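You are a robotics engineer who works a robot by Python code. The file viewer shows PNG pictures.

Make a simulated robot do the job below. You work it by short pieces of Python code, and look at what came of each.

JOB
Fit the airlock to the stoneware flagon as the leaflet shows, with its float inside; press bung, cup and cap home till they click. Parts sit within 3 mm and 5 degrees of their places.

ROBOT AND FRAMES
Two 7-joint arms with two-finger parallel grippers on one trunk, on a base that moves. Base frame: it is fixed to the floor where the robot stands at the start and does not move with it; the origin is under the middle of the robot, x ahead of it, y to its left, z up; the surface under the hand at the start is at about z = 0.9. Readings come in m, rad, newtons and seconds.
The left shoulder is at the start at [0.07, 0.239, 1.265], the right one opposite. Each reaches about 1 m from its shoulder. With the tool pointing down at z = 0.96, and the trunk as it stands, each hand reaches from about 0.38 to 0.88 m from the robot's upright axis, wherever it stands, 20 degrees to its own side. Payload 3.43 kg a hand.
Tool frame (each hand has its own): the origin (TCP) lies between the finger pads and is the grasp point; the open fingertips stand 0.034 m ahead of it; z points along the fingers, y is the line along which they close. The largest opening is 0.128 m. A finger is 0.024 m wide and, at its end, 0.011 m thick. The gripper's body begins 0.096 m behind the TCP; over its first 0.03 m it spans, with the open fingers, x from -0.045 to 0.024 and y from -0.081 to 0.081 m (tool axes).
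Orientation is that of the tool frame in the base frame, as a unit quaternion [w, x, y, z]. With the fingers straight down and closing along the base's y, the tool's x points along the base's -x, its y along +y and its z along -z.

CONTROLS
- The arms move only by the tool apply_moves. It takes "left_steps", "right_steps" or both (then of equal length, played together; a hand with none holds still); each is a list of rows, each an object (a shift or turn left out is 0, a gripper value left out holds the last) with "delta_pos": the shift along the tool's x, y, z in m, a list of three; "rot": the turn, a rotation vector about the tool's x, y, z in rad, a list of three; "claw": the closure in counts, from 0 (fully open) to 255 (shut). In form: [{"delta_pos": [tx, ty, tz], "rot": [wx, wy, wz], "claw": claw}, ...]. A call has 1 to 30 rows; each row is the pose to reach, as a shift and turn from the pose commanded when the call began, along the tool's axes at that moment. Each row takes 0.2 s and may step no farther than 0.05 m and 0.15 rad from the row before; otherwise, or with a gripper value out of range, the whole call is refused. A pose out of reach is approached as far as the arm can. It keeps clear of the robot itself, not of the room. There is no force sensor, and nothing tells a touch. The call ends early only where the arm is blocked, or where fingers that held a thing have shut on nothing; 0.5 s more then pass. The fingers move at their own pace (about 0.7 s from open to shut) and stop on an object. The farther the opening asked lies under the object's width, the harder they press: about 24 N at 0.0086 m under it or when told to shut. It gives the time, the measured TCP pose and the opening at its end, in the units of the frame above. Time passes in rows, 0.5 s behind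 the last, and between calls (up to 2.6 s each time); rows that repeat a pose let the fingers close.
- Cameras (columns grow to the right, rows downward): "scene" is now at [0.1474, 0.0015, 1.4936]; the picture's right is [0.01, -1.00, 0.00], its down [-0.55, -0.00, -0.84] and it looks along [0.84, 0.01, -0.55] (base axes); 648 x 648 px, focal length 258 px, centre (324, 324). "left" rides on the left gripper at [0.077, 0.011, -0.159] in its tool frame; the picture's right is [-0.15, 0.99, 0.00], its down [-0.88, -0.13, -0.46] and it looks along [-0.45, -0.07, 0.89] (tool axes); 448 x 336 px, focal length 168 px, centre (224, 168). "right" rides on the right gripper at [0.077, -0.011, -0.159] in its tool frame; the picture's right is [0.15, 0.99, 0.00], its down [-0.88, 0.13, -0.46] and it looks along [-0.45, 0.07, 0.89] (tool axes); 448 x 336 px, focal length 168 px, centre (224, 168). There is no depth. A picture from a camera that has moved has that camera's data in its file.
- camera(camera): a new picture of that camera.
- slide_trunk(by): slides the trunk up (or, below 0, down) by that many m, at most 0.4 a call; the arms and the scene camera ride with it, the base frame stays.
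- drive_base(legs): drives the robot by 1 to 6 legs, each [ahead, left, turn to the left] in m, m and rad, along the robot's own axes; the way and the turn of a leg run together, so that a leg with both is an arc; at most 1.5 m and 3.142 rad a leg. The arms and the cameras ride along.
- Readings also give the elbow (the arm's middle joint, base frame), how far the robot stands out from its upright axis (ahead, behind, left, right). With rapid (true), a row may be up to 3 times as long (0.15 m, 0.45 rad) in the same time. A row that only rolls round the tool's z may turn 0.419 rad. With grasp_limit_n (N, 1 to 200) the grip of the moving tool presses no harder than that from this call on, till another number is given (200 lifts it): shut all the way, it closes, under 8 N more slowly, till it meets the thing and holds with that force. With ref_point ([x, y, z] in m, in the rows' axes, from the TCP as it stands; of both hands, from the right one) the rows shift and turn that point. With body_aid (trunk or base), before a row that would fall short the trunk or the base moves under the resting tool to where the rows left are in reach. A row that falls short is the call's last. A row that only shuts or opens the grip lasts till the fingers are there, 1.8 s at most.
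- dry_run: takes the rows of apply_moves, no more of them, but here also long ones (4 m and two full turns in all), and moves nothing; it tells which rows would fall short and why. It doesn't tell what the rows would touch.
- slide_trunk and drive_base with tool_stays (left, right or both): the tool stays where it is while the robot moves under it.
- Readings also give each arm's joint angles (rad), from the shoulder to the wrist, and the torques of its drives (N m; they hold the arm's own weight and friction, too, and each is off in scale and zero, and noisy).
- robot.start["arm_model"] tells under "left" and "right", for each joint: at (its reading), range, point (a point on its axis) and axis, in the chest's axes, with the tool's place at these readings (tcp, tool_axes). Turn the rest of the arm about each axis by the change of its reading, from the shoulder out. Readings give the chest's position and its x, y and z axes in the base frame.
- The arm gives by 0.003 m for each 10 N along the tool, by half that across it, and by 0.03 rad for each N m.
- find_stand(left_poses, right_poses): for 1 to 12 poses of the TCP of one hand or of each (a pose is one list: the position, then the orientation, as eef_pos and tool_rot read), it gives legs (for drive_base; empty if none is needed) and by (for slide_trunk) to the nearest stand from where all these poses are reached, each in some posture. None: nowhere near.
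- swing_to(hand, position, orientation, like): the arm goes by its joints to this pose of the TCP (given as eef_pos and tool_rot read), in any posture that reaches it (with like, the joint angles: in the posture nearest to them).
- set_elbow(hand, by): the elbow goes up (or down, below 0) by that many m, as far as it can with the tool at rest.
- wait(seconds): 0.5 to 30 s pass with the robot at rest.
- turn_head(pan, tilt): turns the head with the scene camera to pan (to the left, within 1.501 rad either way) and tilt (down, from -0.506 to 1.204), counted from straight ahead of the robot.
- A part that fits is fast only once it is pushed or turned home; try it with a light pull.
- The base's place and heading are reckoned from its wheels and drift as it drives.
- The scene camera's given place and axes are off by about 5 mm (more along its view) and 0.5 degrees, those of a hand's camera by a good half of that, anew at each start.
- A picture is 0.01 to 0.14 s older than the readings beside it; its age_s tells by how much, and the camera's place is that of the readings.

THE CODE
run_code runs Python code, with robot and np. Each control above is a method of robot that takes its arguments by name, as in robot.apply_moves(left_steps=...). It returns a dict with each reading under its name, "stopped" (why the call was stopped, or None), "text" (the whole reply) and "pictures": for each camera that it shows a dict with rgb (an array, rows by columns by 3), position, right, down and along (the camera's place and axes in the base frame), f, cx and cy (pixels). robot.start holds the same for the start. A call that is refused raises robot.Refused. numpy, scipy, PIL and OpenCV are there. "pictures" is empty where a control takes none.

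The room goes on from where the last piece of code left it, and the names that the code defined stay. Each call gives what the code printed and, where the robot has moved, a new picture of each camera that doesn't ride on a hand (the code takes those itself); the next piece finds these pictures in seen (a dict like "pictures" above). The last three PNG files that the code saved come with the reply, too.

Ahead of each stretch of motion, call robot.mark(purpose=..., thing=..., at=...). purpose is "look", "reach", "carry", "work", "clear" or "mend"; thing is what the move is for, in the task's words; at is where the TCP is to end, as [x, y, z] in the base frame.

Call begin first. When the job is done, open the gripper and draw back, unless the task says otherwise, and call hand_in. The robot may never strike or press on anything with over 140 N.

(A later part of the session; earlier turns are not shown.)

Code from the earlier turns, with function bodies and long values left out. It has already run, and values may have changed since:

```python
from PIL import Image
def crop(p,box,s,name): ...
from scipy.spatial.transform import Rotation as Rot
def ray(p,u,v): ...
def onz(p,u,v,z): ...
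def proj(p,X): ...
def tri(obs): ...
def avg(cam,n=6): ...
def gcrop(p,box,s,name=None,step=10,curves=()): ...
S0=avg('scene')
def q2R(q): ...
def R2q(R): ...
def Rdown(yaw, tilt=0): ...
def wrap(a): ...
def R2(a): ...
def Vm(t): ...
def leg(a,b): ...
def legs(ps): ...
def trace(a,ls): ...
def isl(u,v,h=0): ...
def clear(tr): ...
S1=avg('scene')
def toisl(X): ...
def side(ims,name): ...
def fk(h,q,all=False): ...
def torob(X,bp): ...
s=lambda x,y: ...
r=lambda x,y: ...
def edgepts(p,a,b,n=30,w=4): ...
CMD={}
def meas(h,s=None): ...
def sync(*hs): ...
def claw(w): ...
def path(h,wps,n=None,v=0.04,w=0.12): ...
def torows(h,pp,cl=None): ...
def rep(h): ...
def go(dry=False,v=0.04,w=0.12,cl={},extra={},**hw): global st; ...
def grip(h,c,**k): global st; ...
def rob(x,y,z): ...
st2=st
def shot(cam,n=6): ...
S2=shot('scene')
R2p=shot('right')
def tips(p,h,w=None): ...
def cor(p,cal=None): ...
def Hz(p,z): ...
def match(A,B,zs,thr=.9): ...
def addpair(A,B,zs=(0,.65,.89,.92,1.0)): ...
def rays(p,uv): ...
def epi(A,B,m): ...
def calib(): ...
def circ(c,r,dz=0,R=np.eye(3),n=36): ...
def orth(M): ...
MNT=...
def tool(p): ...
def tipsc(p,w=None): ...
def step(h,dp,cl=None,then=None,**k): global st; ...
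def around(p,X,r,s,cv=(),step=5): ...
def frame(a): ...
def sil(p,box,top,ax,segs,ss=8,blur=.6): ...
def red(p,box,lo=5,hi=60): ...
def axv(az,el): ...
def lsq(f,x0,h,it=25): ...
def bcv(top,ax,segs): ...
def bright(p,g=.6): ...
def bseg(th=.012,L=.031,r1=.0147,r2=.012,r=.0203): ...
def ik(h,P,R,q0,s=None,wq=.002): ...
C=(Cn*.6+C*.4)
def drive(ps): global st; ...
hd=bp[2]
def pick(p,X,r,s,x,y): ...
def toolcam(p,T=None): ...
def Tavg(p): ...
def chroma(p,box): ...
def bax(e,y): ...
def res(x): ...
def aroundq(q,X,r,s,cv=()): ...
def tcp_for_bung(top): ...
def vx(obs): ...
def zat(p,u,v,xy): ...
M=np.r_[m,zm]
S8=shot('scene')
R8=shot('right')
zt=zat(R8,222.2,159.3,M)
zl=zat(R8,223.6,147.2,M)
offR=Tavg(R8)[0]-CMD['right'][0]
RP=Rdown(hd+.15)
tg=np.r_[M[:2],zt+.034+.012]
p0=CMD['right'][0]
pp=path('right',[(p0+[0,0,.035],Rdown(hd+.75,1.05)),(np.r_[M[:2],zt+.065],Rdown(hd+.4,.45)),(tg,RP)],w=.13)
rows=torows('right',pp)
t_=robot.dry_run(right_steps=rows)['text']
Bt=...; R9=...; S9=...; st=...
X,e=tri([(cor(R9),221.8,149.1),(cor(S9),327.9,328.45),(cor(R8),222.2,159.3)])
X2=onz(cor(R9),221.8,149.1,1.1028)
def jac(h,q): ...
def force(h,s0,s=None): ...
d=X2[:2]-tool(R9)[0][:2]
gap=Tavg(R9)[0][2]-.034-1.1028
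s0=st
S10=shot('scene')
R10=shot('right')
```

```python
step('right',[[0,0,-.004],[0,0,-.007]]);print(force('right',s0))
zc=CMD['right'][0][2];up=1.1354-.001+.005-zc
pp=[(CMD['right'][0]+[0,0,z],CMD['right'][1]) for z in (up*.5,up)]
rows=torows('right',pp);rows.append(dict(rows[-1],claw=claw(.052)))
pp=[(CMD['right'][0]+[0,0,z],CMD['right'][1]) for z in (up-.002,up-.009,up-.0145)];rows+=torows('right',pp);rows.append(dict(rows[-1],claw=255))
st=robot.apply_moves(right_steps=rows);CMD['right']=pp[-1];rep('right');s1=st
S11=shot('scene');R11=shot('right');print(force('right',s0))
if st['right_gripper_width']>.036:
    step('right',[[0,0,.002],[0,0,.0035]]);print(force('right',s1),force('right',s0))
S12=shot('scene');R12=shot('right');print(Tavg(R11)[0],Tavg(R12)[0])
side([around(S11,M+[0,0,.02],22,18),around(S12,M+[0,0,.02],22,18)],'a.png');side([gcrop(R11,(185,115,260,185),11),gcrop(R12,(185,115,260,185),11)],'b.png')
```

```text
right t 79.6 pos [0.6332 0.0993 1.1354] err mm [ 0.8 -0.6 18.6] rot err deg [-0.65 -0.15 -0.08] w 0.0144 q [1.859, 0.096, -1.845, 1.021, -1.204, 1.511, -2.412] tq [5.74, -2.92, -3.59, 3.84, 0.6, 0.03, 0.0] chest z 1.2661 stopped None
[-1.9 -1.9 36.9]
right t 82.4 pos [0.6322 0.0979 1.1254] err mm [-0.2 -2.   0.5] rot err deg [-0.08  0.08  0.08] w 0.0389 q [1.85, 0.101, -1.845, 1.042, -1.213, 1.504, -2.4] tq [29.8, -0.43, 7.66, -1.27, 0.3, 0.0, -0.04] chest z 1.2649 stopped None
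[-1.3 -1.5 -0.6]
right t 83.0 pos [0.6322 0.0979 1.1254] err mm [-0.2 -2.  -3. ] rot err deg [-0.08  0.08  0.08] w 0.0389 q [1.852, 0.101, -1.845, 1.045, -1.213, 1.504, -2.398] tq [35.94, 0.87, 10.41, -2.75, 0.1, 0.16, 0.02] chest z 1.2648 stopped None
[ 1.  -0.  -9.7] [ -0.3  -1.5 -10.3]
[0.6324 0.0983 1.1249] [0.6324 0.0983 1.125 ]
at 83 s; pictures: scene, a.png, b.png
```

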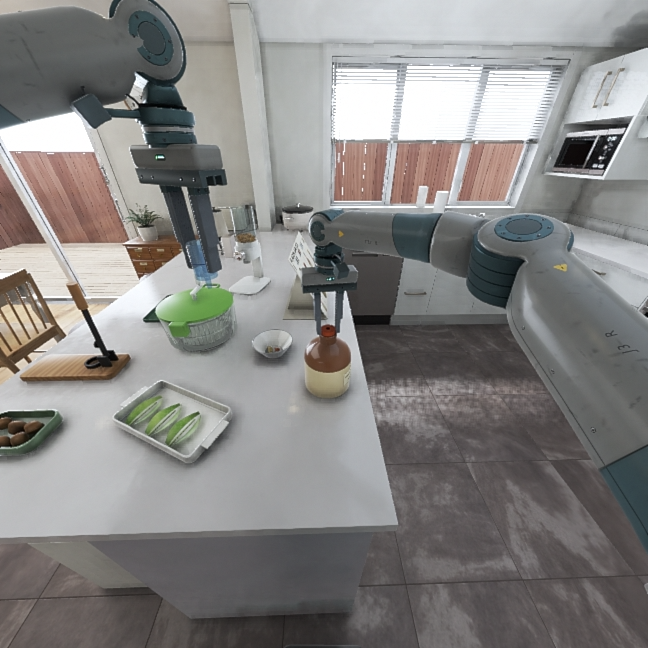

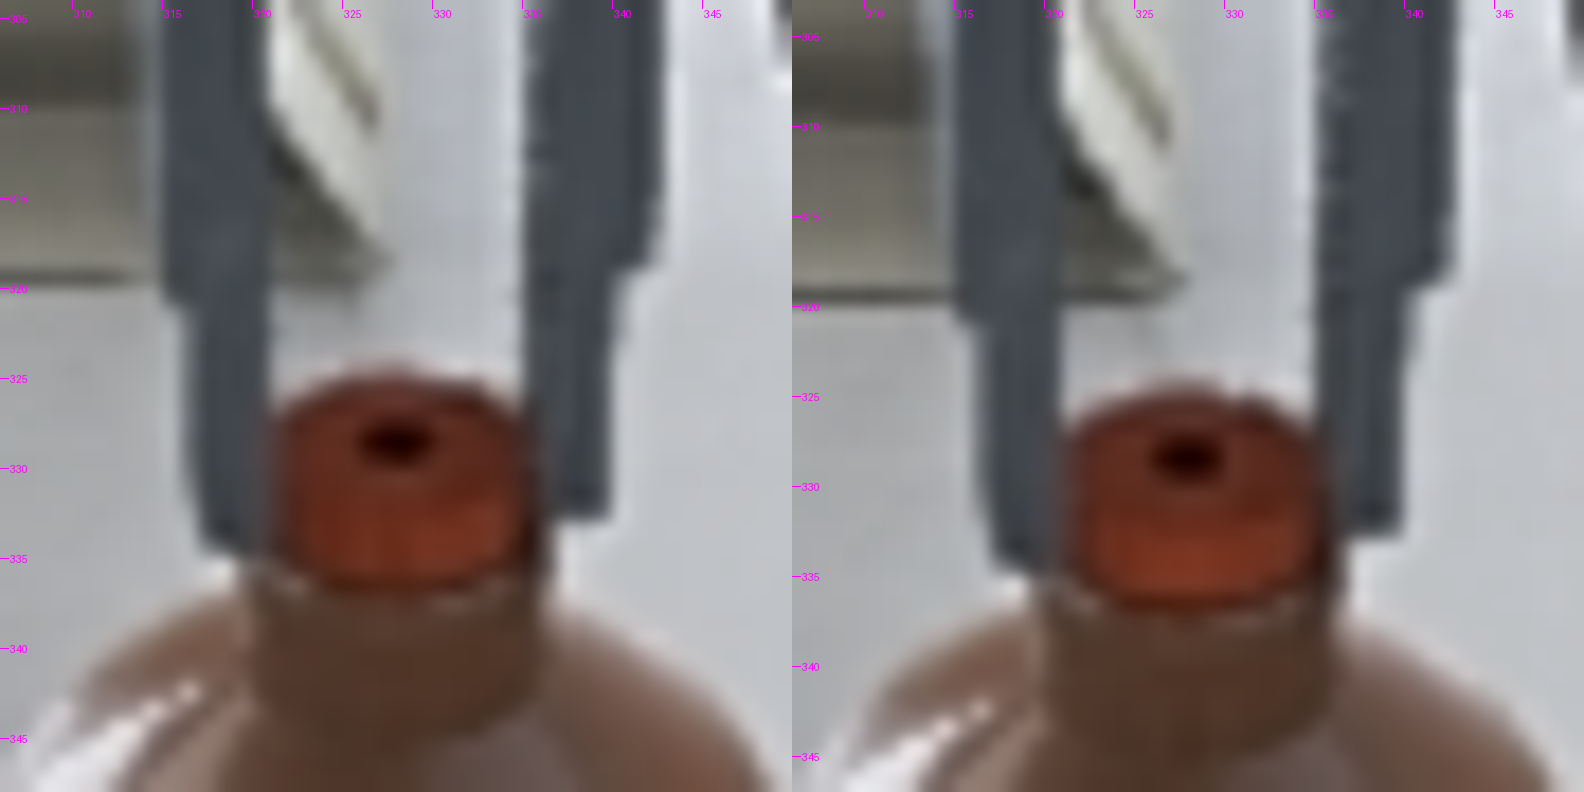

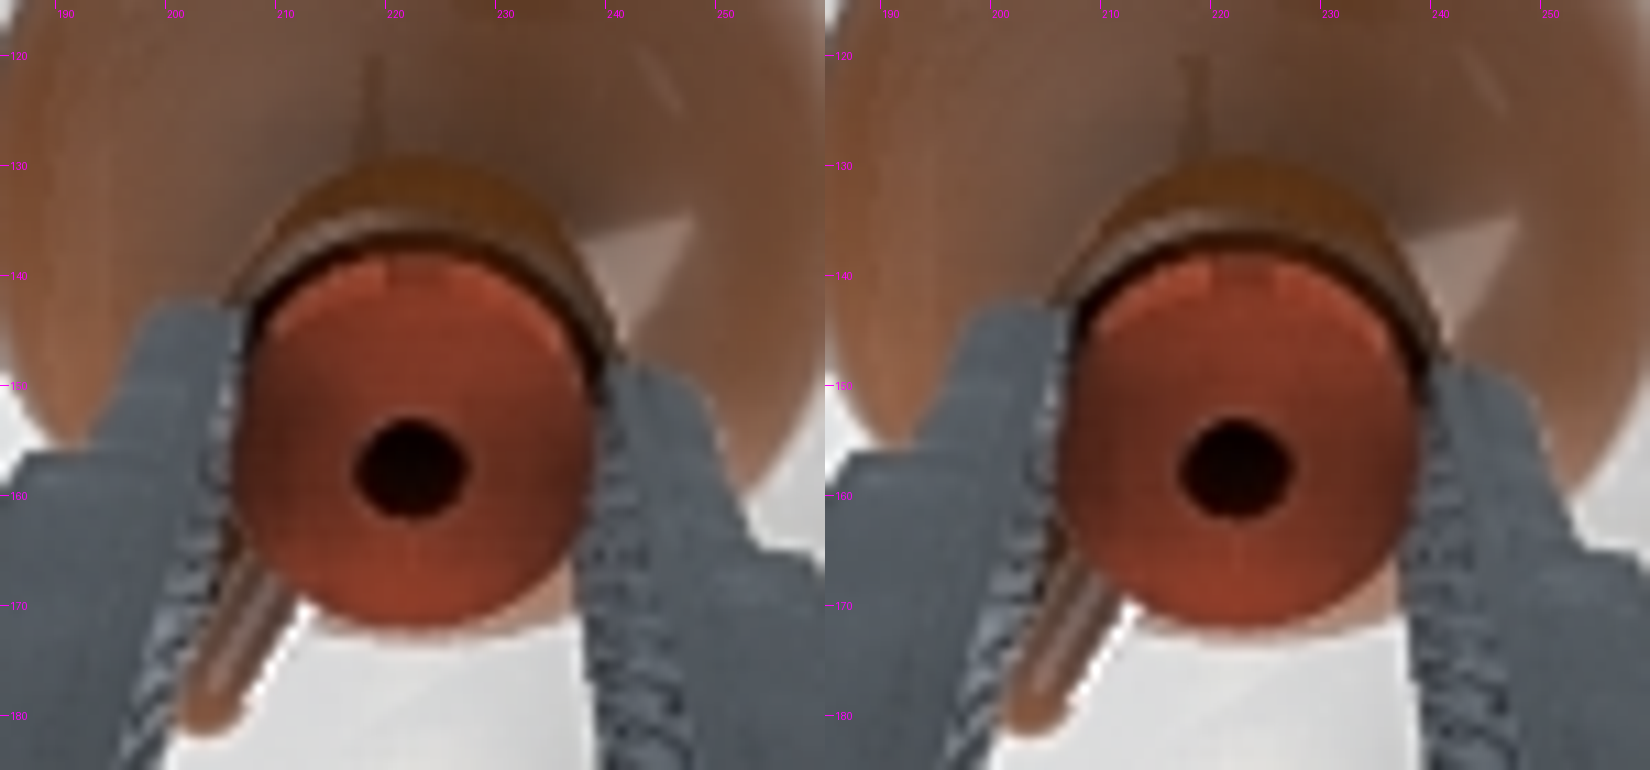

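```python
Bt=np.array([.6322,.0990,1.1014])
P,R=Tavg(R11);print(P+R@(tool(R11)[1].T@(onz(cor(R11),222.3,157.6,1.1014+tool(R11)[0][2]-P[2])-tool(R11)[0])))
RV=Rdown(hd+1.05,.85);camp=Bt-.31*axv(hd+1.15,0)+[0,0,.085];PV=camp-RV@MNT['right'][0];print(PV,np.linalg.norm((PV-Bt)[:2]))
robot.mark(purpose='clear',thing='bung',at=PV.tolist())
step('right',[0,0,-.003],then=claw(.075))
p0=CMD['right'][0]
wr=[(p0+[0,0,.035],None),((p0+PV)/2+[0,0,.045],Rdown(hd+.6,.4)),(PV,RV)]
RL=Rdown(hd-.45)
wl=[(Bt+[.03,.015,.18],RL),(Bt+[0,0,.073+.02],RL)]
n=16;pr=path('right',wr,12);pr+=[pr[-1]]*(n-12);pl=path('left',wl,n)
for a,b in zip(pr,pl): print(np.linalg.norm(a[0]-b[0]).round(3),np.linalg.norm(a[0]-.13*a[1][:,2]-b[0]+.13*b[1][:,2]).round(3),np.linalg.norm(a[0]-.13*a[1][:,2]-b[0]-.06*b[1][:,2]).round(3),np.linalg.norm(a[0]-.236*a[1][:,2]-b[0]+.13*b[1][:,2]).round(3))
print(robot.dry_run(right_steps=torows('right',pr,0),left_steps=torows('left',pl))['text'])
```

```text
[0.6321 0.0991 1.1014]
[0.5146 0.1736 1.139 ] 0.1392397366721046
right t 83.8 pos [0.6332 0.0975 1.1266] err mm [ 0.8 -2.4  1.2] rot err deg [0.08 0.08 0.08] w 0.075 q [1.85, 0.099, -1.843, 1.038, -1.213, 1.506, -2.402] tq [29.64, 0.61, 7.26, -1.68, -0.22, -0.13, 0.02] chest z 1.2643 stopped None
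0.328 0.328 0.249 0.27
0.299 0.298 0.226 0.242
0.274 0.273 0.201 0.216
0.255 0.258 0.187 0.205
0.241 0.251 0.184 0.208
0.229 0.25 0.187 0.22
0.218 0.254 0.196 0.24
0.211 0.264 0.208 0.266
0.209 0.279 0.222 0.294
0.21 0.296 0.237 0.323
0.208 0.305 0.247 0.34
0.199 0.302 0.249 0.342
0.181 0.286 0.246 0.332
0.164 0.27 0.247 0.323
0.154 0.261 0.251 0.319
0.15 0.256 0.253 0.317
right hand would fall short: row 11, 12, 13, 14, 15, 16 (row 11: joint 7 at its end (1 is at the shoulder); short by 0.012 m and 0.105 rad; another posture of the arm reaches the last pose; with body_aid the robot looks for a place from which the rows are in reach)
at 84 s; pictures: scene
```

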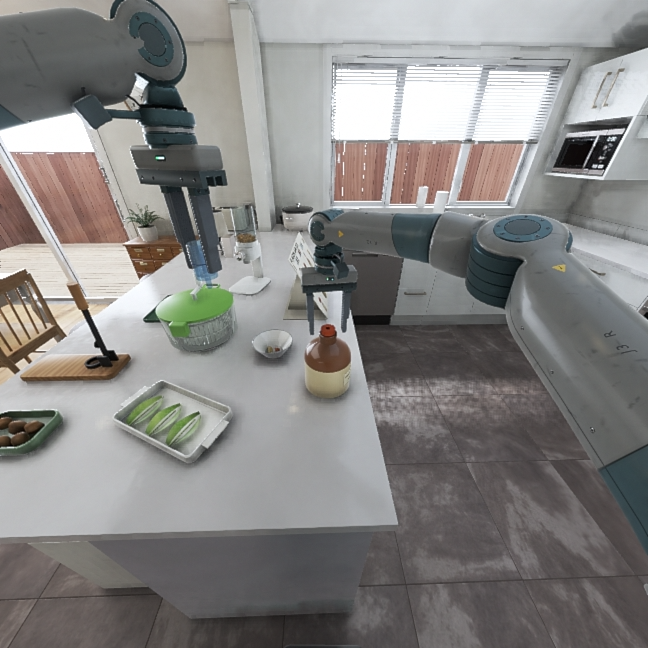

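```python
RV=Rdown(hd+.80,.85);camp=Bt-.31*axv(hd+.92,0)+[0,0,.085];PV=camp-RV@MNT['right'][0]
wr=[(p0+[0,0,.035],None),((p0+PV)/2+[0,0,.045],Rdown(hd+.45,.4)),(PV,RV)]
pr=path('right',wr,11);pr+=[pr[-1]]*5;pl=[CMD['left']]*4+path('left',wl,12)
a=dict(right_steps=torows('right',pr,0),left_steps=torows('left',pl));t_=robot.dry_run(**a)['text'];print(t_)
if 'every row' in t_:
    robot.mark(purpose='carry',thing='cup',at=(Bt+[0,0,.05]).tolist())
    st=robot.apply_moves(**a);CMD['right']=pr[-1];CMD['left']=pl[-1];rep('right');rep('left')
    S13=shot('scene');R13=shot('right');L13=shot('left')
    def cupcv(T):
        P,R=T;return [circ(P+R@[0,0,z],r,0,R) for z,r in ((-.008,.0185),(.05,.0185),(.073,.005))]
    cv=cupcv(Tavg(L13))+[circ(Bt,.02),circ(Bt,.0058)]
    side([around(S13,Bt+[0,0,.02],22,19,cv),around(R13,Bt+[0,0,.02],26,17,cv)],'a.png');side([around(L13,Bt,30,14,cv),around(L13,Bt,30,14)],'b.png')
```

```text
every row is in reach
right t 88.3 pos [0.532  0.1959 1.1385] err mm [-0.1 -0.4 -0.5] rot err deg [-0.06 -0.13  0.05] w 0.1282 q [1.806, 0.873, -1.792, 2.075, -1.909, 0.7, -2.531] tq [21.14, -2.4, 9.78, 0.07, -0.45, -0.87, -0.05] chest z 1.2659 stopped None
left t 88.3 pos [0.6343 0.0973 1.194 ] err mm [ 2.1 -1.7 -0.4] rot err deg [0.   0.   0.16] w 0.036 q [1.915, 0.044, -1.785, 0.918, 1.957, -1.625, 0.4] tq [32.06, 2.12, 8.16, -2.6, 0.13, -0.09, 0.1] chest z 1.2659 stopped None
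at 88 s; pictures: scene, a.png, b.png
```

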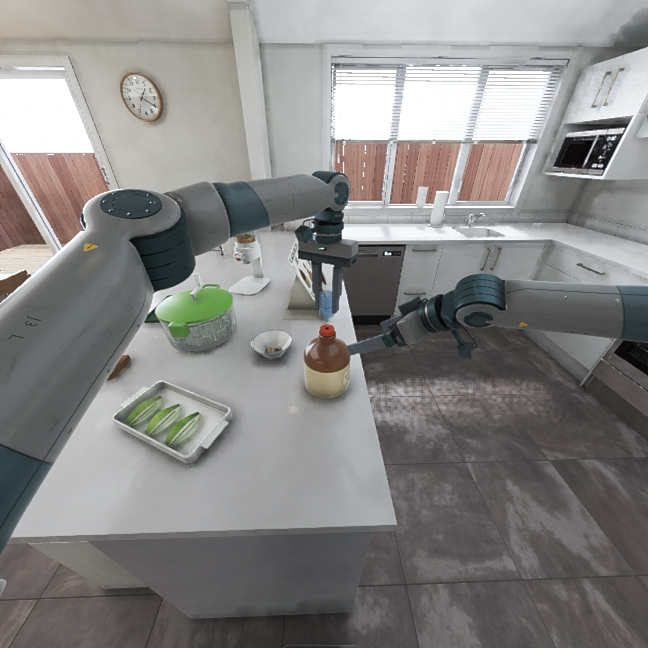

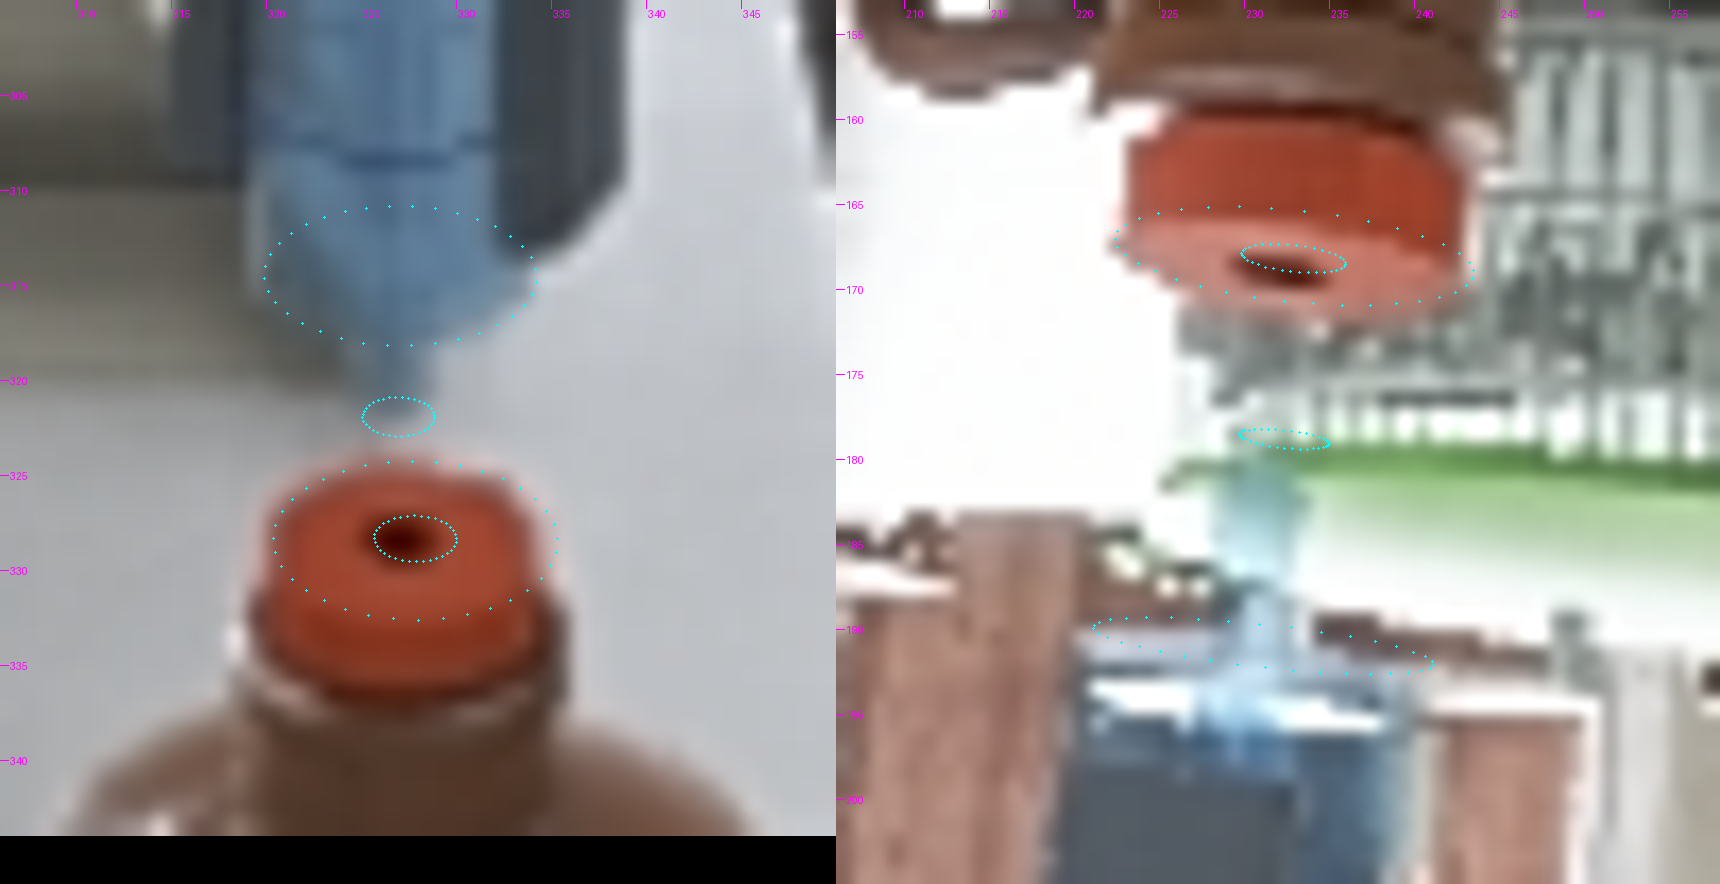

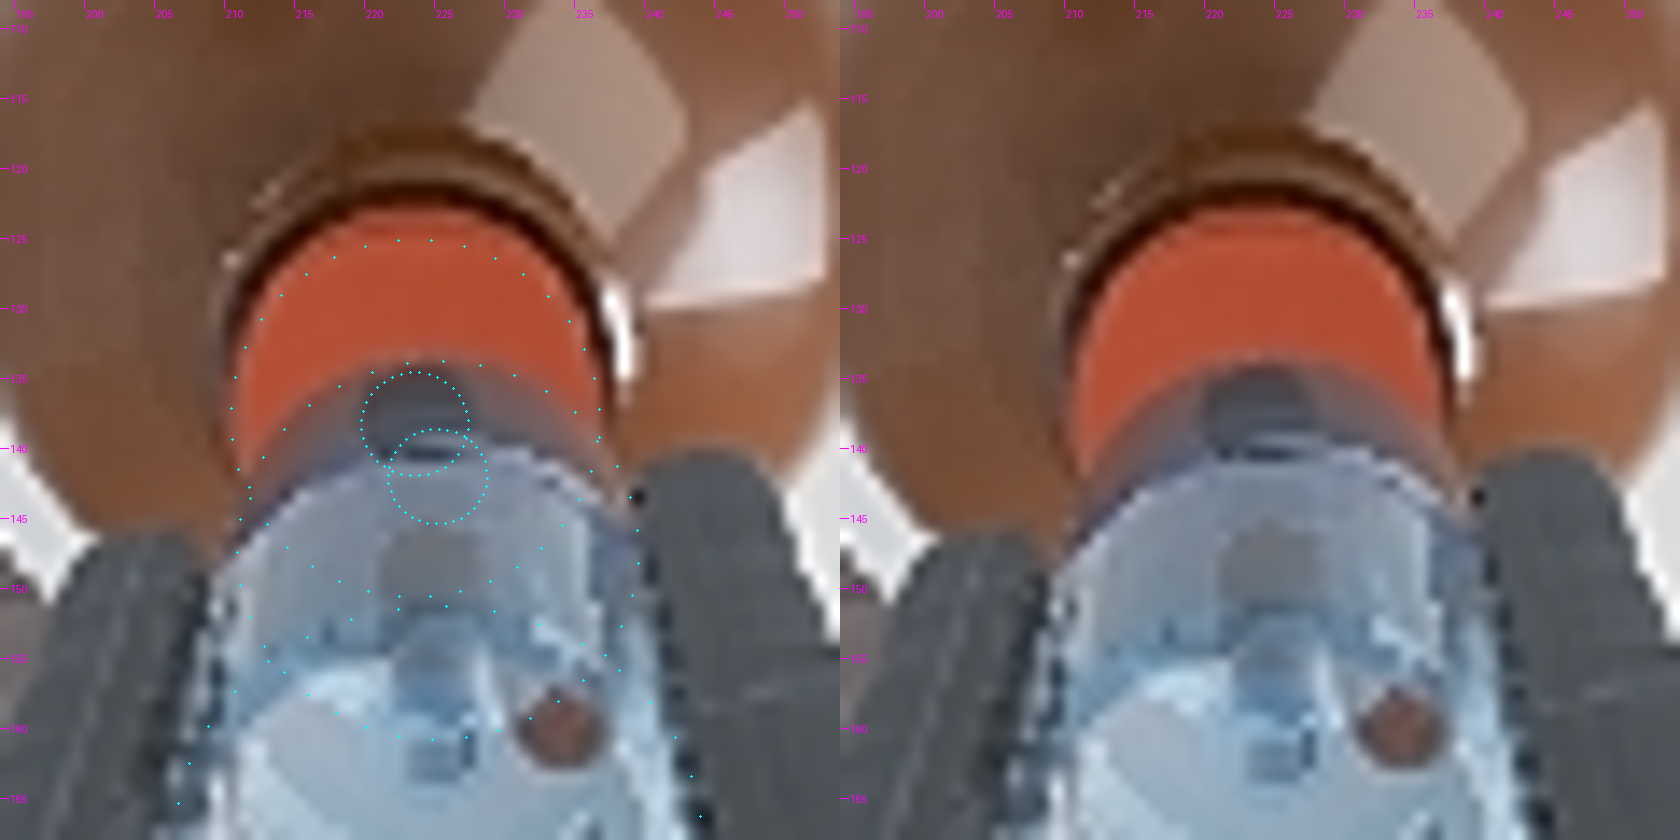

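```python
P,R=Tavg(L13);tip=P+R@[0,0,.073]
def reloff(X,obs):
    A=[];b=[]
    for p,k,dv,sg in obs:
        p=cor(p);J=np.array([(proj(p,X+e*1e-3)-proj(p,X))[k]/1e-3 for e in np.eye(3)[:2]]);A.append(J/sg);b.append(dv/sg)
    return np.linalg.lstsq(np.array(A),np.array(b),rcond=None)[0]
e=reloff(Bt,[(S13,0,-.9+.45,.3),(R13,0,-.5+.8,.35),(L13,0,.28+.3,.25),(L13,1,-.07-.2,.5)])
d=(Bt-tip)[:2]+e;gap=tip[2]-Bt[2];print((Bt-tip),e,d,gap);s0=st
step('left',[np.r_[d*.7,-.005],np.r_[d,-gap+.007],np.r_[d,-gap+.001],np.r_[d,-gap-.003],np.r_[d,-gap-.006]]);print(force('left',s0))
S14=shot('scene');R14=shot('right');L14=shot('left')
side([around(S14,Bt+[0,0,.02],22,13),around(R14,Bt+[0,0,.02],26,12),around(L14,Bt,26,12)],'a.png')
```

```text
[-0.0023  0.0011 -0.0199] [ 0.001  -0.0003] [-0.0013  0.0009] 0.01994912743606525
left t 89.9 pos [0.6325 0.0989 1.1696] err mm [ 1.6 -1.   1.1] rot err deg [-0.05 -0.15  0.16] w 0.036 q [1.881, 0.056, -1.787, 0.962, 1.932, -1.59, 0.426] tq [31.67, 1.78, 8.12, -2.38, -0.02, 0.02, 0.02] chest z 1.2659 stopped None
[0.3 0.6 0.7]
at 90 s; pictures: scene, a.png
```

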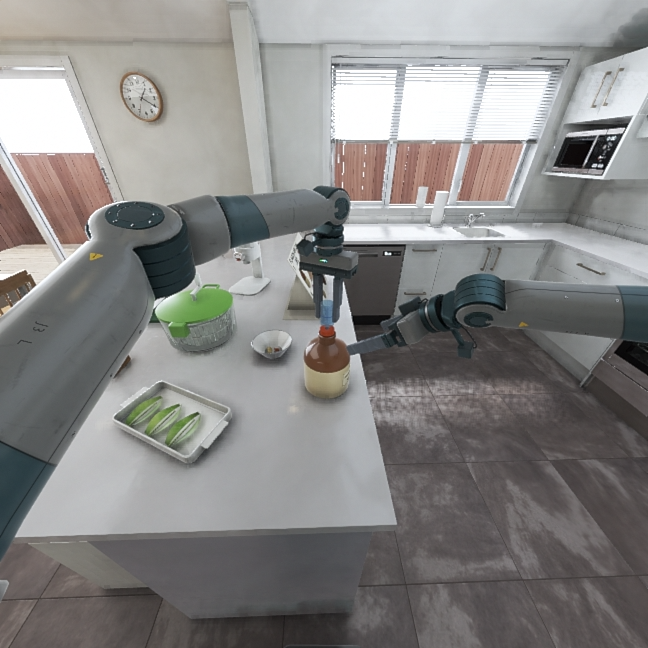

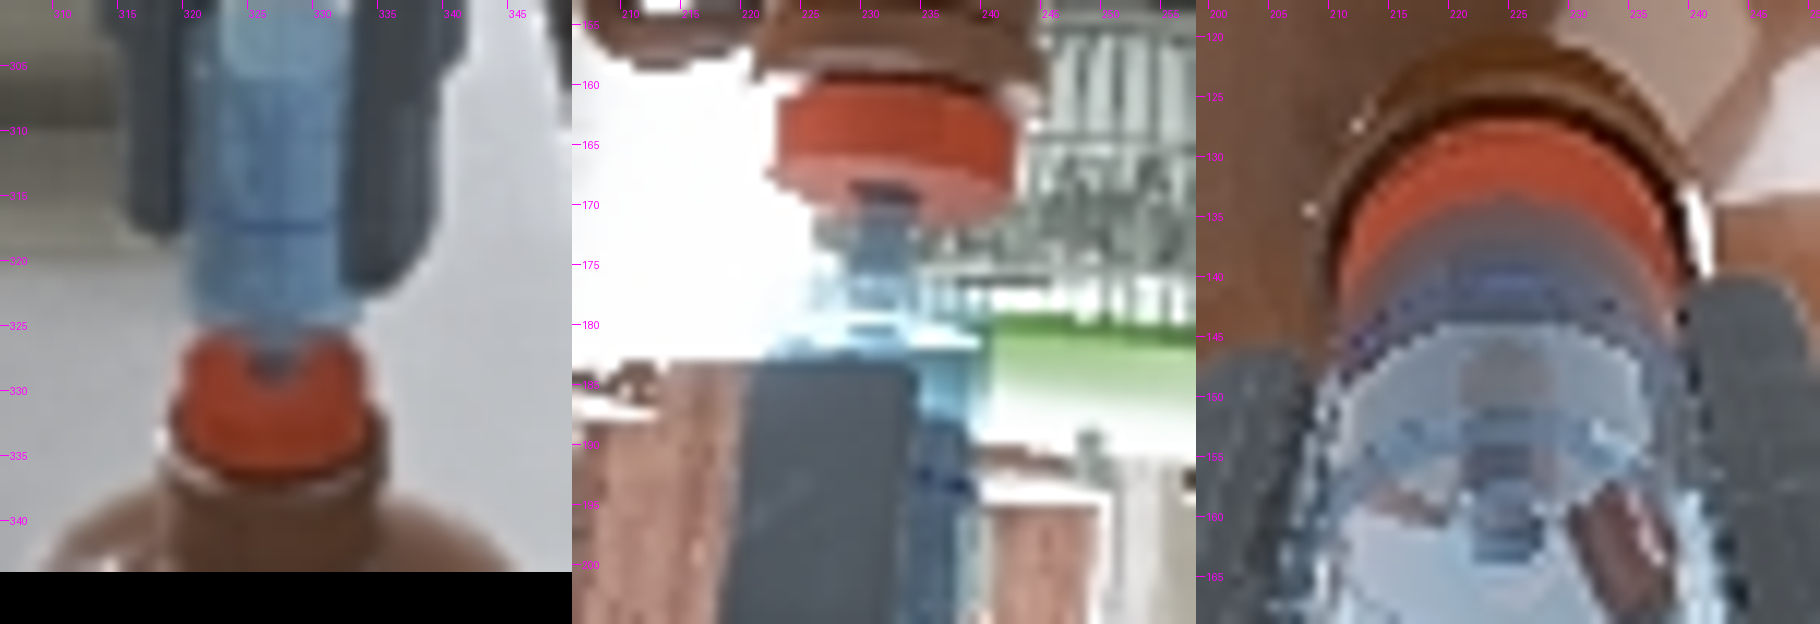

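```python
robot.mark(purpose='work',thing='cup',at=(Bt+[0,0,.05]).tolist());s0=st
step('left',[[0,0,-z] for z in (.005,.012,.018,.024,.029,.032)]);print(force('left',s0))
S15=shot('scene');R15=shot('right');L15=shot('left');print(Tavg(L15)[0])
side([around(S15,Bt+[0,0,.02],22,13),around(R15,Bt+[0,0,.02],26,12),gcrop(L15,(195,125,255,190),10)],'a.png')
```

```text
left t 91.4 pos [0.6326 0.099  1.1495] err mm [ 1.7 -0.9 13. ] rot err deg [-0.2  -0.1   0.21] w 0.0364 q [1.85, 0.061, -1.785, 0.97, 1.908, -1.567, 0.435] tq [13.85, -0.36, 2.15, 0.96, 0.73, -0.35, 0.05] chest z 1.2654 stopped None
[ 0.1 -3.2 25.7]
[0.6324 0.0988 1.1499]
at 91 s; pictures: scene, a.png
```

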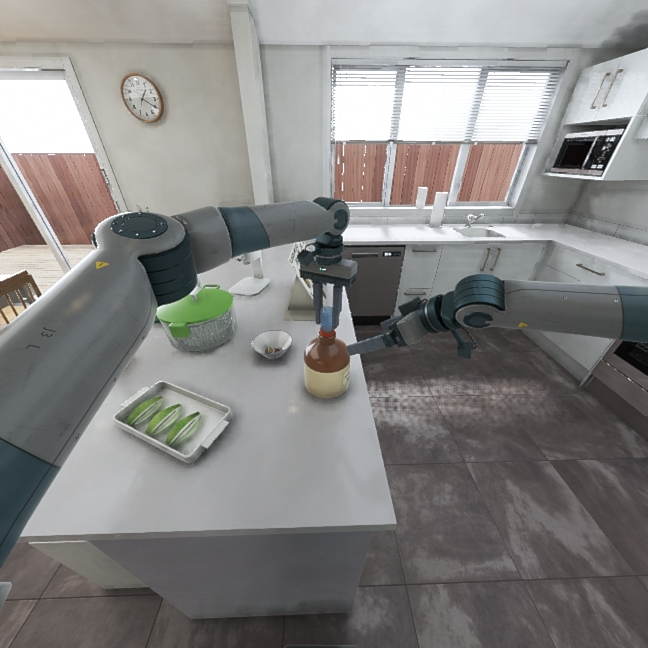

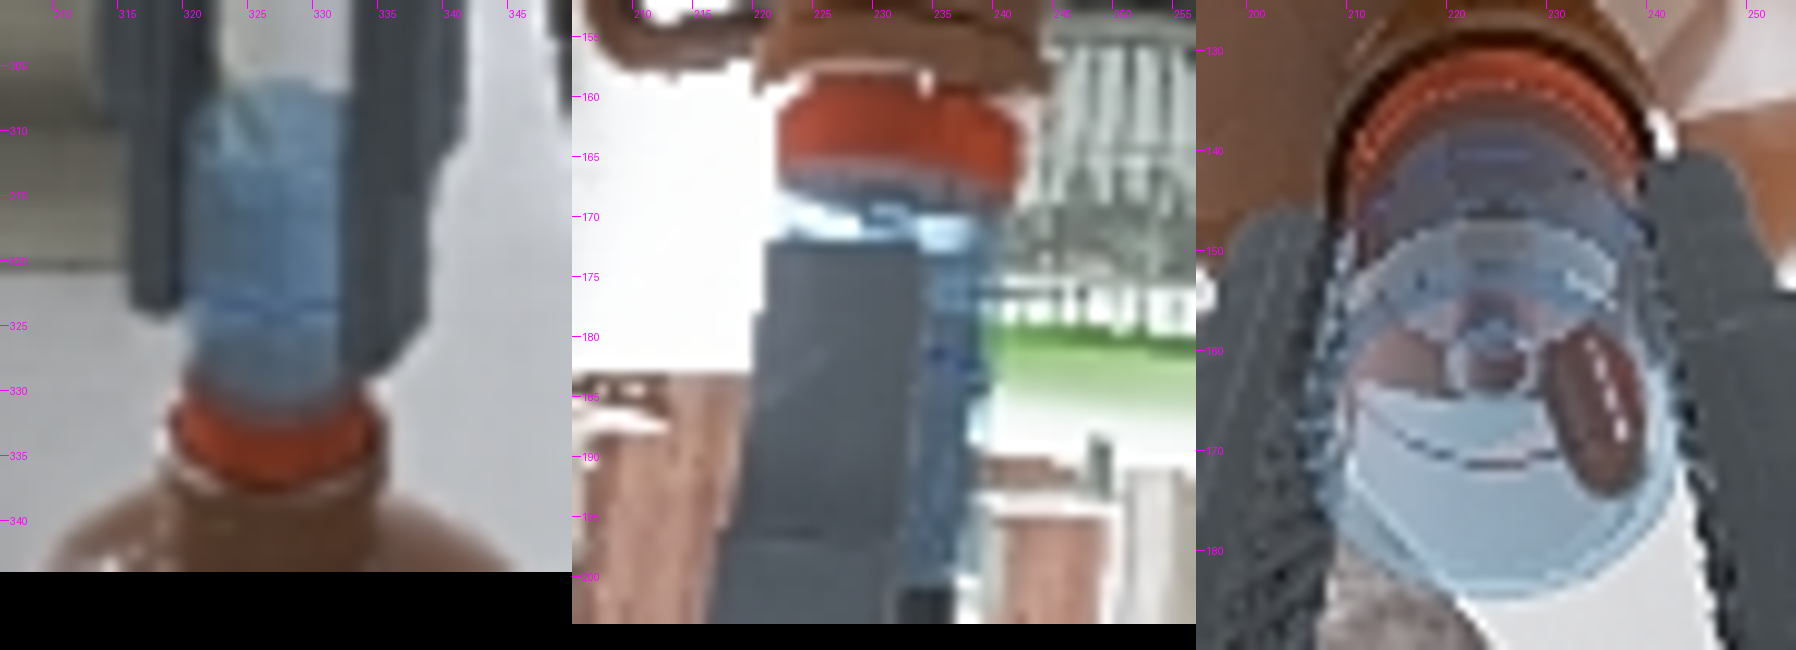

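```python
step('left',[[0,0,z] for z in (.006,.012,.0155)]);print(force('left',s0))
S16=shot('scene');R16=shot('right');L16=shot('left');print(Tavg(L16)[0])
side([around(S16,Bt+[0,0,.02],22,13),around(R16,Bt+[0,0,.02],26,12),gcrop(L16,(195,125,255,190),10)],'a.png')
```

```text
left t 92.3 pos [0.6325 0.0988 1.1493] err mm [ 1.6 -1.1 -2.7] rot err deg [-0.2  -0.1   0.21] w 0.0362 q [1.862, 0.065, -1.801, 0.988, 1.923, -1.555, 0.442] tq [34.67, 2.95, 8.87, -3.96, 0.26, -0.36, 0.03] chest z 1.2657 stopped None
[-1.3 -1.3 -5. ]
[0.6324 0.0986 1.1497]
at 92 s; pictures: scene, a.png
```

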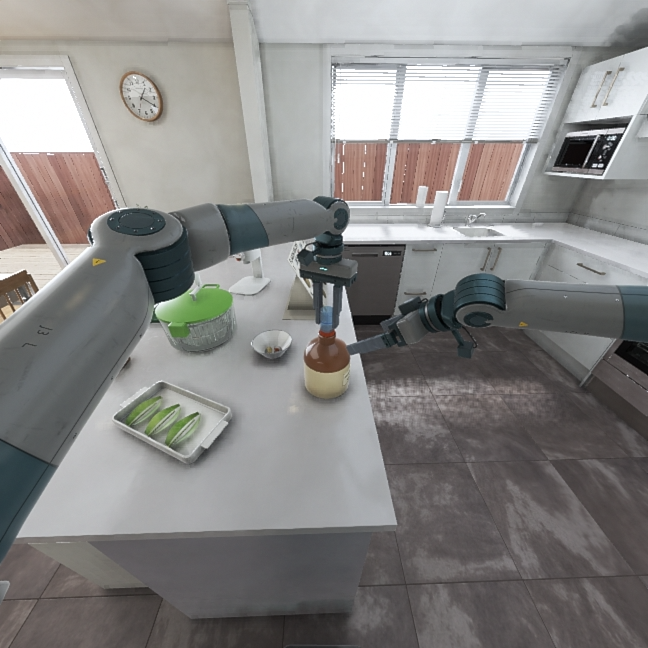

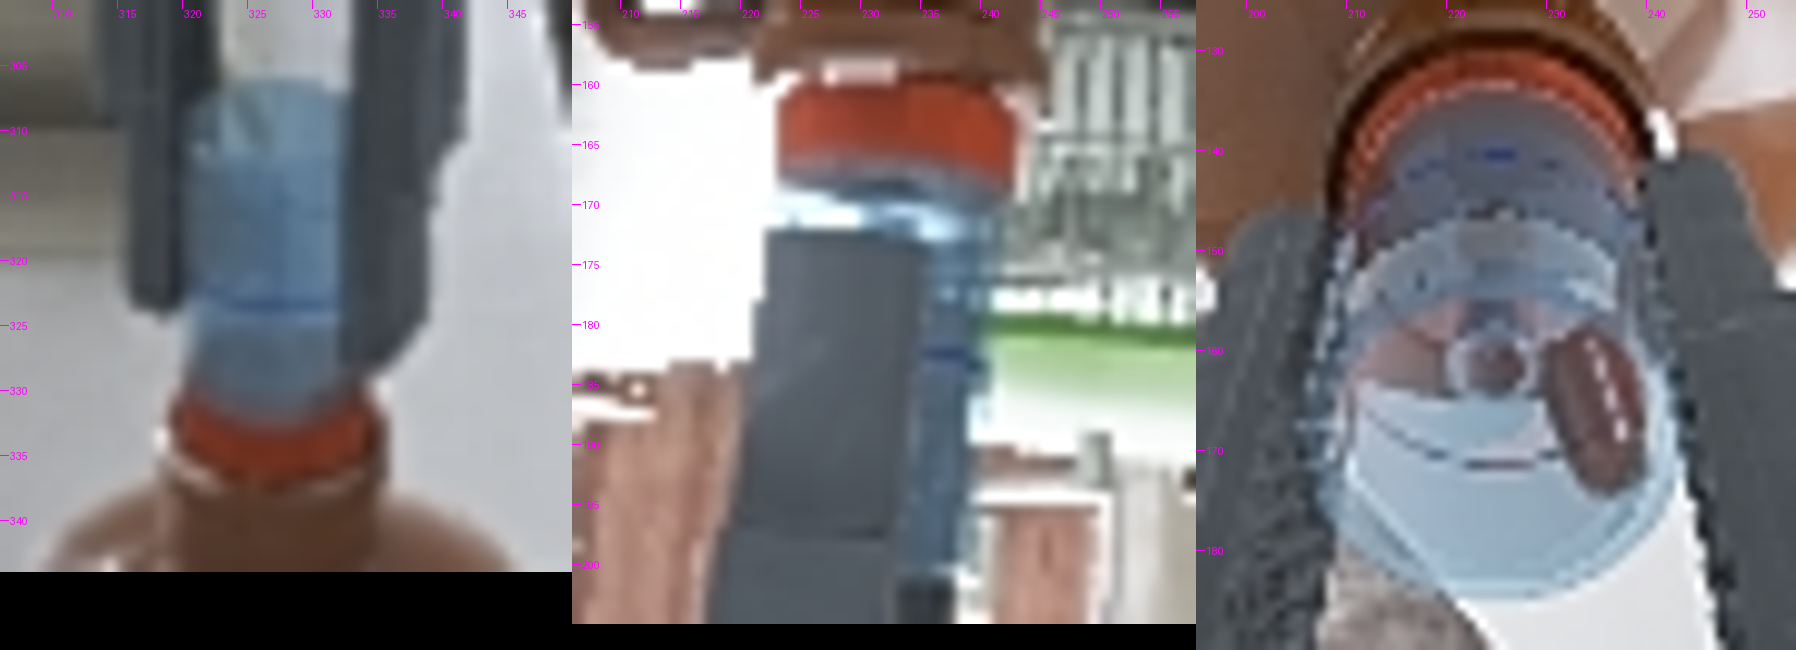

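```python
tl=rob(.58,.21,1.32);tr_=rob(.56,-.15,1.31)
robot.mark(purpose='clear',thing='cup',at=tl.tolist())
step('left',[0,0,-.003],then=claw(.062))
p0=CMD['left'][0];p1=CMD['right'][0]
go(left=[(p0+[0,0,.065],None),(p0+[.02,.015,.115],None),(tl,Rdown(hd-.3))],right=[(tr_,Rdown(hd))],v=.035)
S17=shot('scene');R17=shot('right');L17=shot('left');stF=st
Ct=Bt+[0,0,.0565];cv=[circ(Ct,.0185),circ(Bt,.0185)]
side([around(S17,Bt+[0,0,.02],22,13,cv),around(R17,Bt+[0,0,.02],26,12,cv),around(L17,Bt+[0,0,.02],26,12,cv)],'a.png')
```

```text
left t 93.3 pos [0.6324 0.0993 1.149 ] err mm [ 1.5 -0.6  0. ] rot err deg [-0.1  -0.05 -0.3 ] w 0.0625 q [1.861, 0.063, -1.801, 0.986, 1.922, -1.557, 0.433] tq [31.51, 2.03, 7.86, -2.6, -0.07, -0.03, 0.1] chest z 1.2662 stopped None
left t 97.1 pos [0.8733 0.2015 1.3189] err mm [ 1.5 -1.8 -1.1] rot err deg [-0.06  0.1  -0.18] w 0.0625 q [2.206, 0.628, -1.742, 1.599, 2.086, -1.761, 0.674] tq [22.49, -5.26, 9.11, -3.24, 0.04, 0.05, 0.01] chest z 1.2655 stopped None
right t 97.1 pos [0.522  0.2893 1.3094] err mm [ 0.1 -1.  -0.6] rot err deg [-0.16  0.02  0.07] w 0.1282 q [2.26, 0.543, -1.815, 1.667, -0.984, 1.646, -2.066] tq [22.39, -3.55, 8.29, -3.42, -0.04, -0.07, 0.02] chest z 1.2655 stopped None
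at 97 s; pictures: scene, a.png
```

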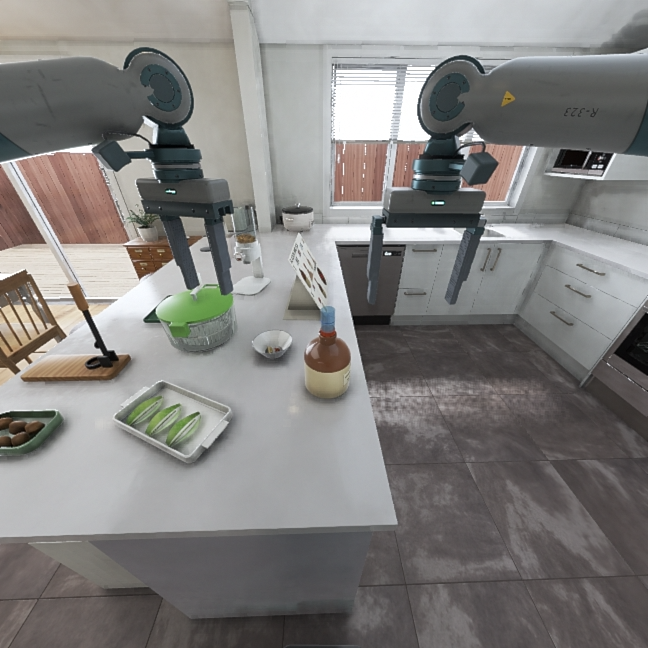

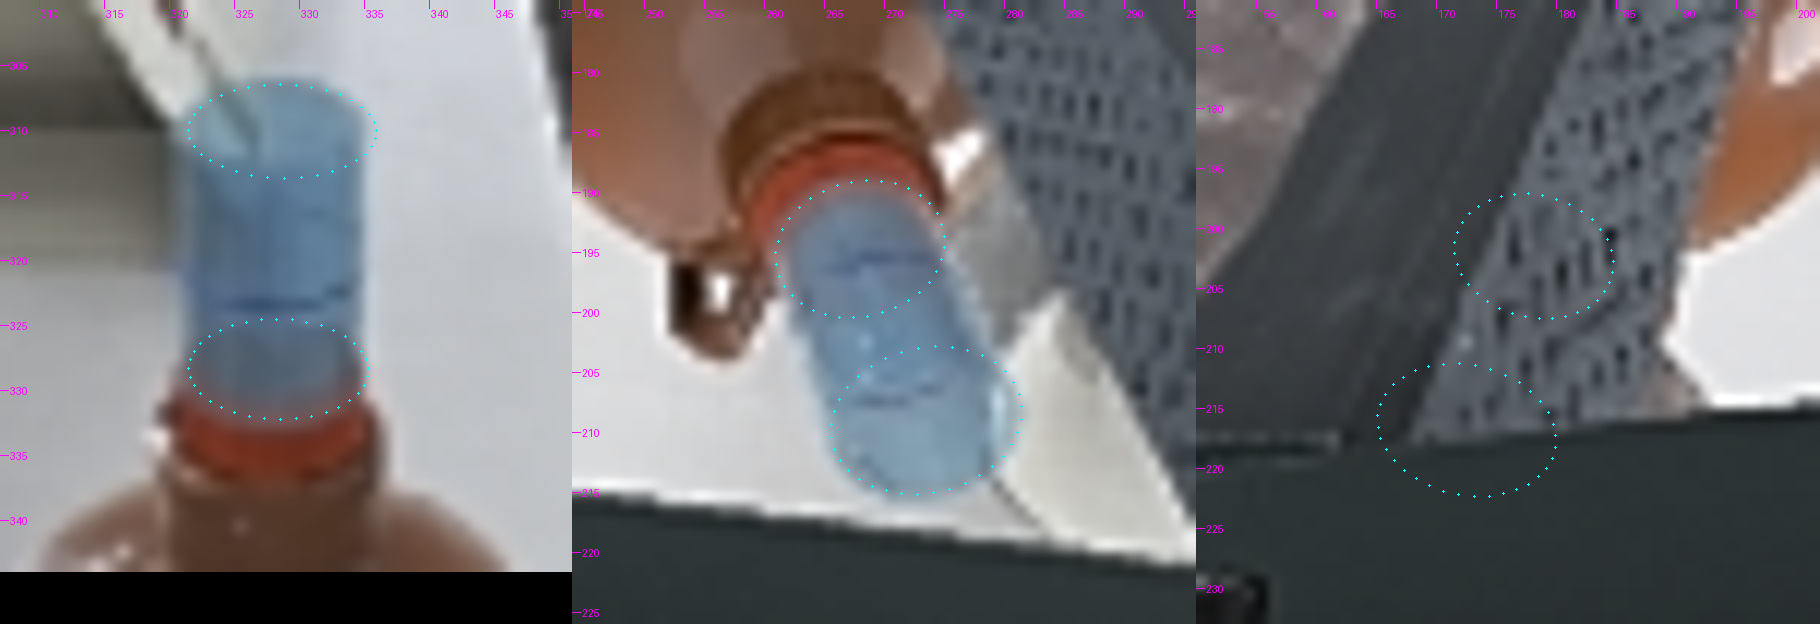

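```python
def edge3(p,a,b,z=.9,n=20,w=4):
    k=edgepts(p,a,b,n,w);a=np.array(a,float);b=np.array(b,float);t=(b-a)/np.linalg.norm(b-a);nn=np.array([-t[1],t[0]]);s_=np.linspace(0,1,n)
    from scipy.stats import theilslopes
    m_,c_=theilslopes(k,s_)[:2];return onz(cor(p),*(a+c_*nn),z),onz(cor(p),*(b+(c_+m_)*nn),z)
a,b=edge3(S17,(393,512),(356,340));print(a,b,np.arctan2(*(b-a)[1::-1])+np.pi/2)
c1=onz(cor(S17),397.5,524,.9);c2=onz(cor(S17),10,537,.9);print(c1,c2,np.arctan2(*(c2-c1)[1::-1]))
print('first visit: corner',onz(cor(S0),160,427,.9))
a,b=edge3(S1,(317,440),(324,290));print('corner stop far edge',toisl(a),toisl(b),toisl(onz(cor(S1),316.3,446.3,.9)),toisl(onz(cor(S1),387,270.3,.988)),toisl(onz(cor(S1),634,308,1.089)))
print('stool',toisl(onz(cor(S1),265,399,0)),toisl(onz(cor(S1),312.3,396,0)))
a,b=edge3(S2,(300,503),(530,640));print('tray stand far edge',toisl(a),toisl(b),'cup',toisl(C),'robot',toisl(st2['robot x, y, heading']),'stool',toisl(onz(cor(R2p),(1503-896)/2,87/2,0)),toisl(onz(cor(S2),256,600,0)))
gcrop(S17,(340,480,420,550),10,'a.png')
```

```text
[0.5679 0.4645 0.9   ] [ 0.48   -0.0976  0.9   ] -0.155061814804331
[0.5717 0.4847 0.9   ] [1.2802 0.376  0.9   ] -0.1522054899335769
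first visit: corner [0.5645 0.426  0.9   ]
corner stop far edge [ 1.1461 -0.0206  0.9   ] [ 1.1287 -0.8747  0.9   ] [ 1.1452 -0.004   0.9   ] [ 0.7982 -0.9307  0.988 ] [ 0.1485 -0.3548  1.089 ]
stool [ 1.5566 -0.9245  0.    ] [ 1.2122 -0.9542  0.    ]
tray stand far edge [ 1.126  -0.7461  0.9   ] [ 1.1377 -0.3578  0.9   ] cup [ 0.7953 -0.9264  0.988 ] robot [ 1.4584 -0.5325 -2.797 ] stool [ 1.5475 -0.9389  0.    ] [ 1.201 -0.954  0.   ]
at 97 s; pictures: a.png
```

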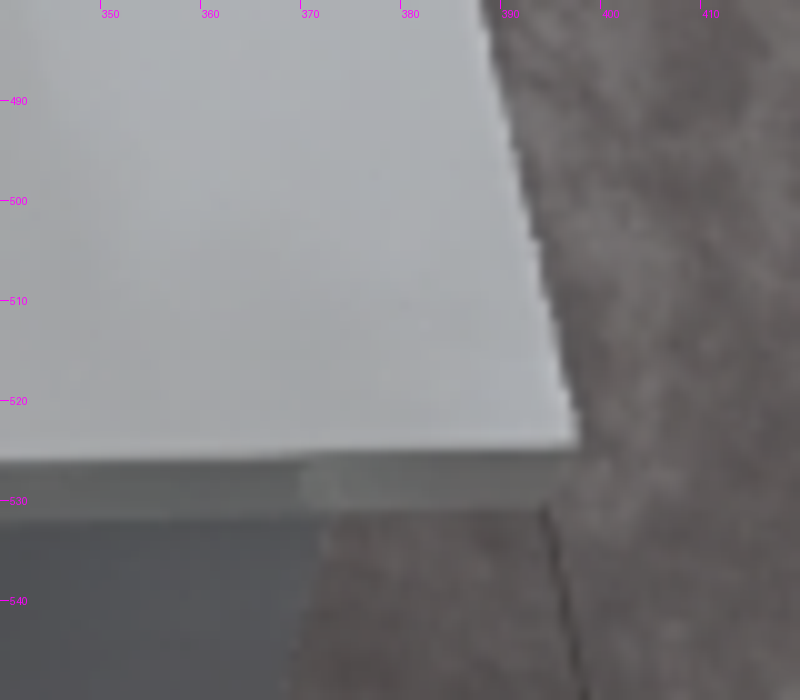

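```python
A0=np.array([.5717,.4847]);ia=-.1535
robot.mark(purpose='reach',thing='float and cap on the tray',at=isl(.78,-.88)[:2]+[1.3])
drive([isl(1.06,0.50,np.radians(-92)),isl(1.57,0.08,np.radians(-150)),isl(1.435,-0.505,np.radians(-154))])
bp=st['robot x, y, heading'];hd=bp[2];st20=st
S20=shot('scene');R20=shot('right');L20=shot('left')
Image.fromarray(np.hstack([L20['rgb'],R20['rgb']])).resize((1792,672),Image.BICUBIC).save('c.png')
Tc=np.array(isl(.79,-.86)[:2]+[.92]);side([around(p,Tc,30,10) for p in (S20,L20,R20)],'a.png')
```

```text
[[-0.177  0.905 -0.   ]
 [ 0.102  0.682 -1.012]
 [ 0.394  0.453 -0.07 ]] min clearance 0.29499999999999993
left t 108.8 pos [ 1.4292 -0.5966  1.318 ] err mm [-3.3 -3.3 -2. ] rot err deg [ 0.23  0.11 -0.32] w 0.0625 q [2.204, 0.628, -1.742, 1.599, 2.084, -1.759, 0.674] tq [24.39, -4.41, 8.45, -4.37, 0.1, 0.07, 0.09] chest z 1.2649 stopped None
right t 108.8 pos [ 1.3496 -0.2428  1.3093] err mm [-1.4 -0.7 -0.7] rot err deg [ 0.   -0.   -0.26] w 0.1282 q [2.258, 0.543, -1.815, 1.669, -0.984, 1.646, -2.065] tq [23.0, -3.54, 8.14, -3.07, -0.01, -0.08, -0.01] chest z 1.2649 stopped None
[1.9306, -0.2294, -2.858] [ 1.4521 -0.4979 -2.858 ] leg 2
at 109 s; pictures: scene, c.png, a.png
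```

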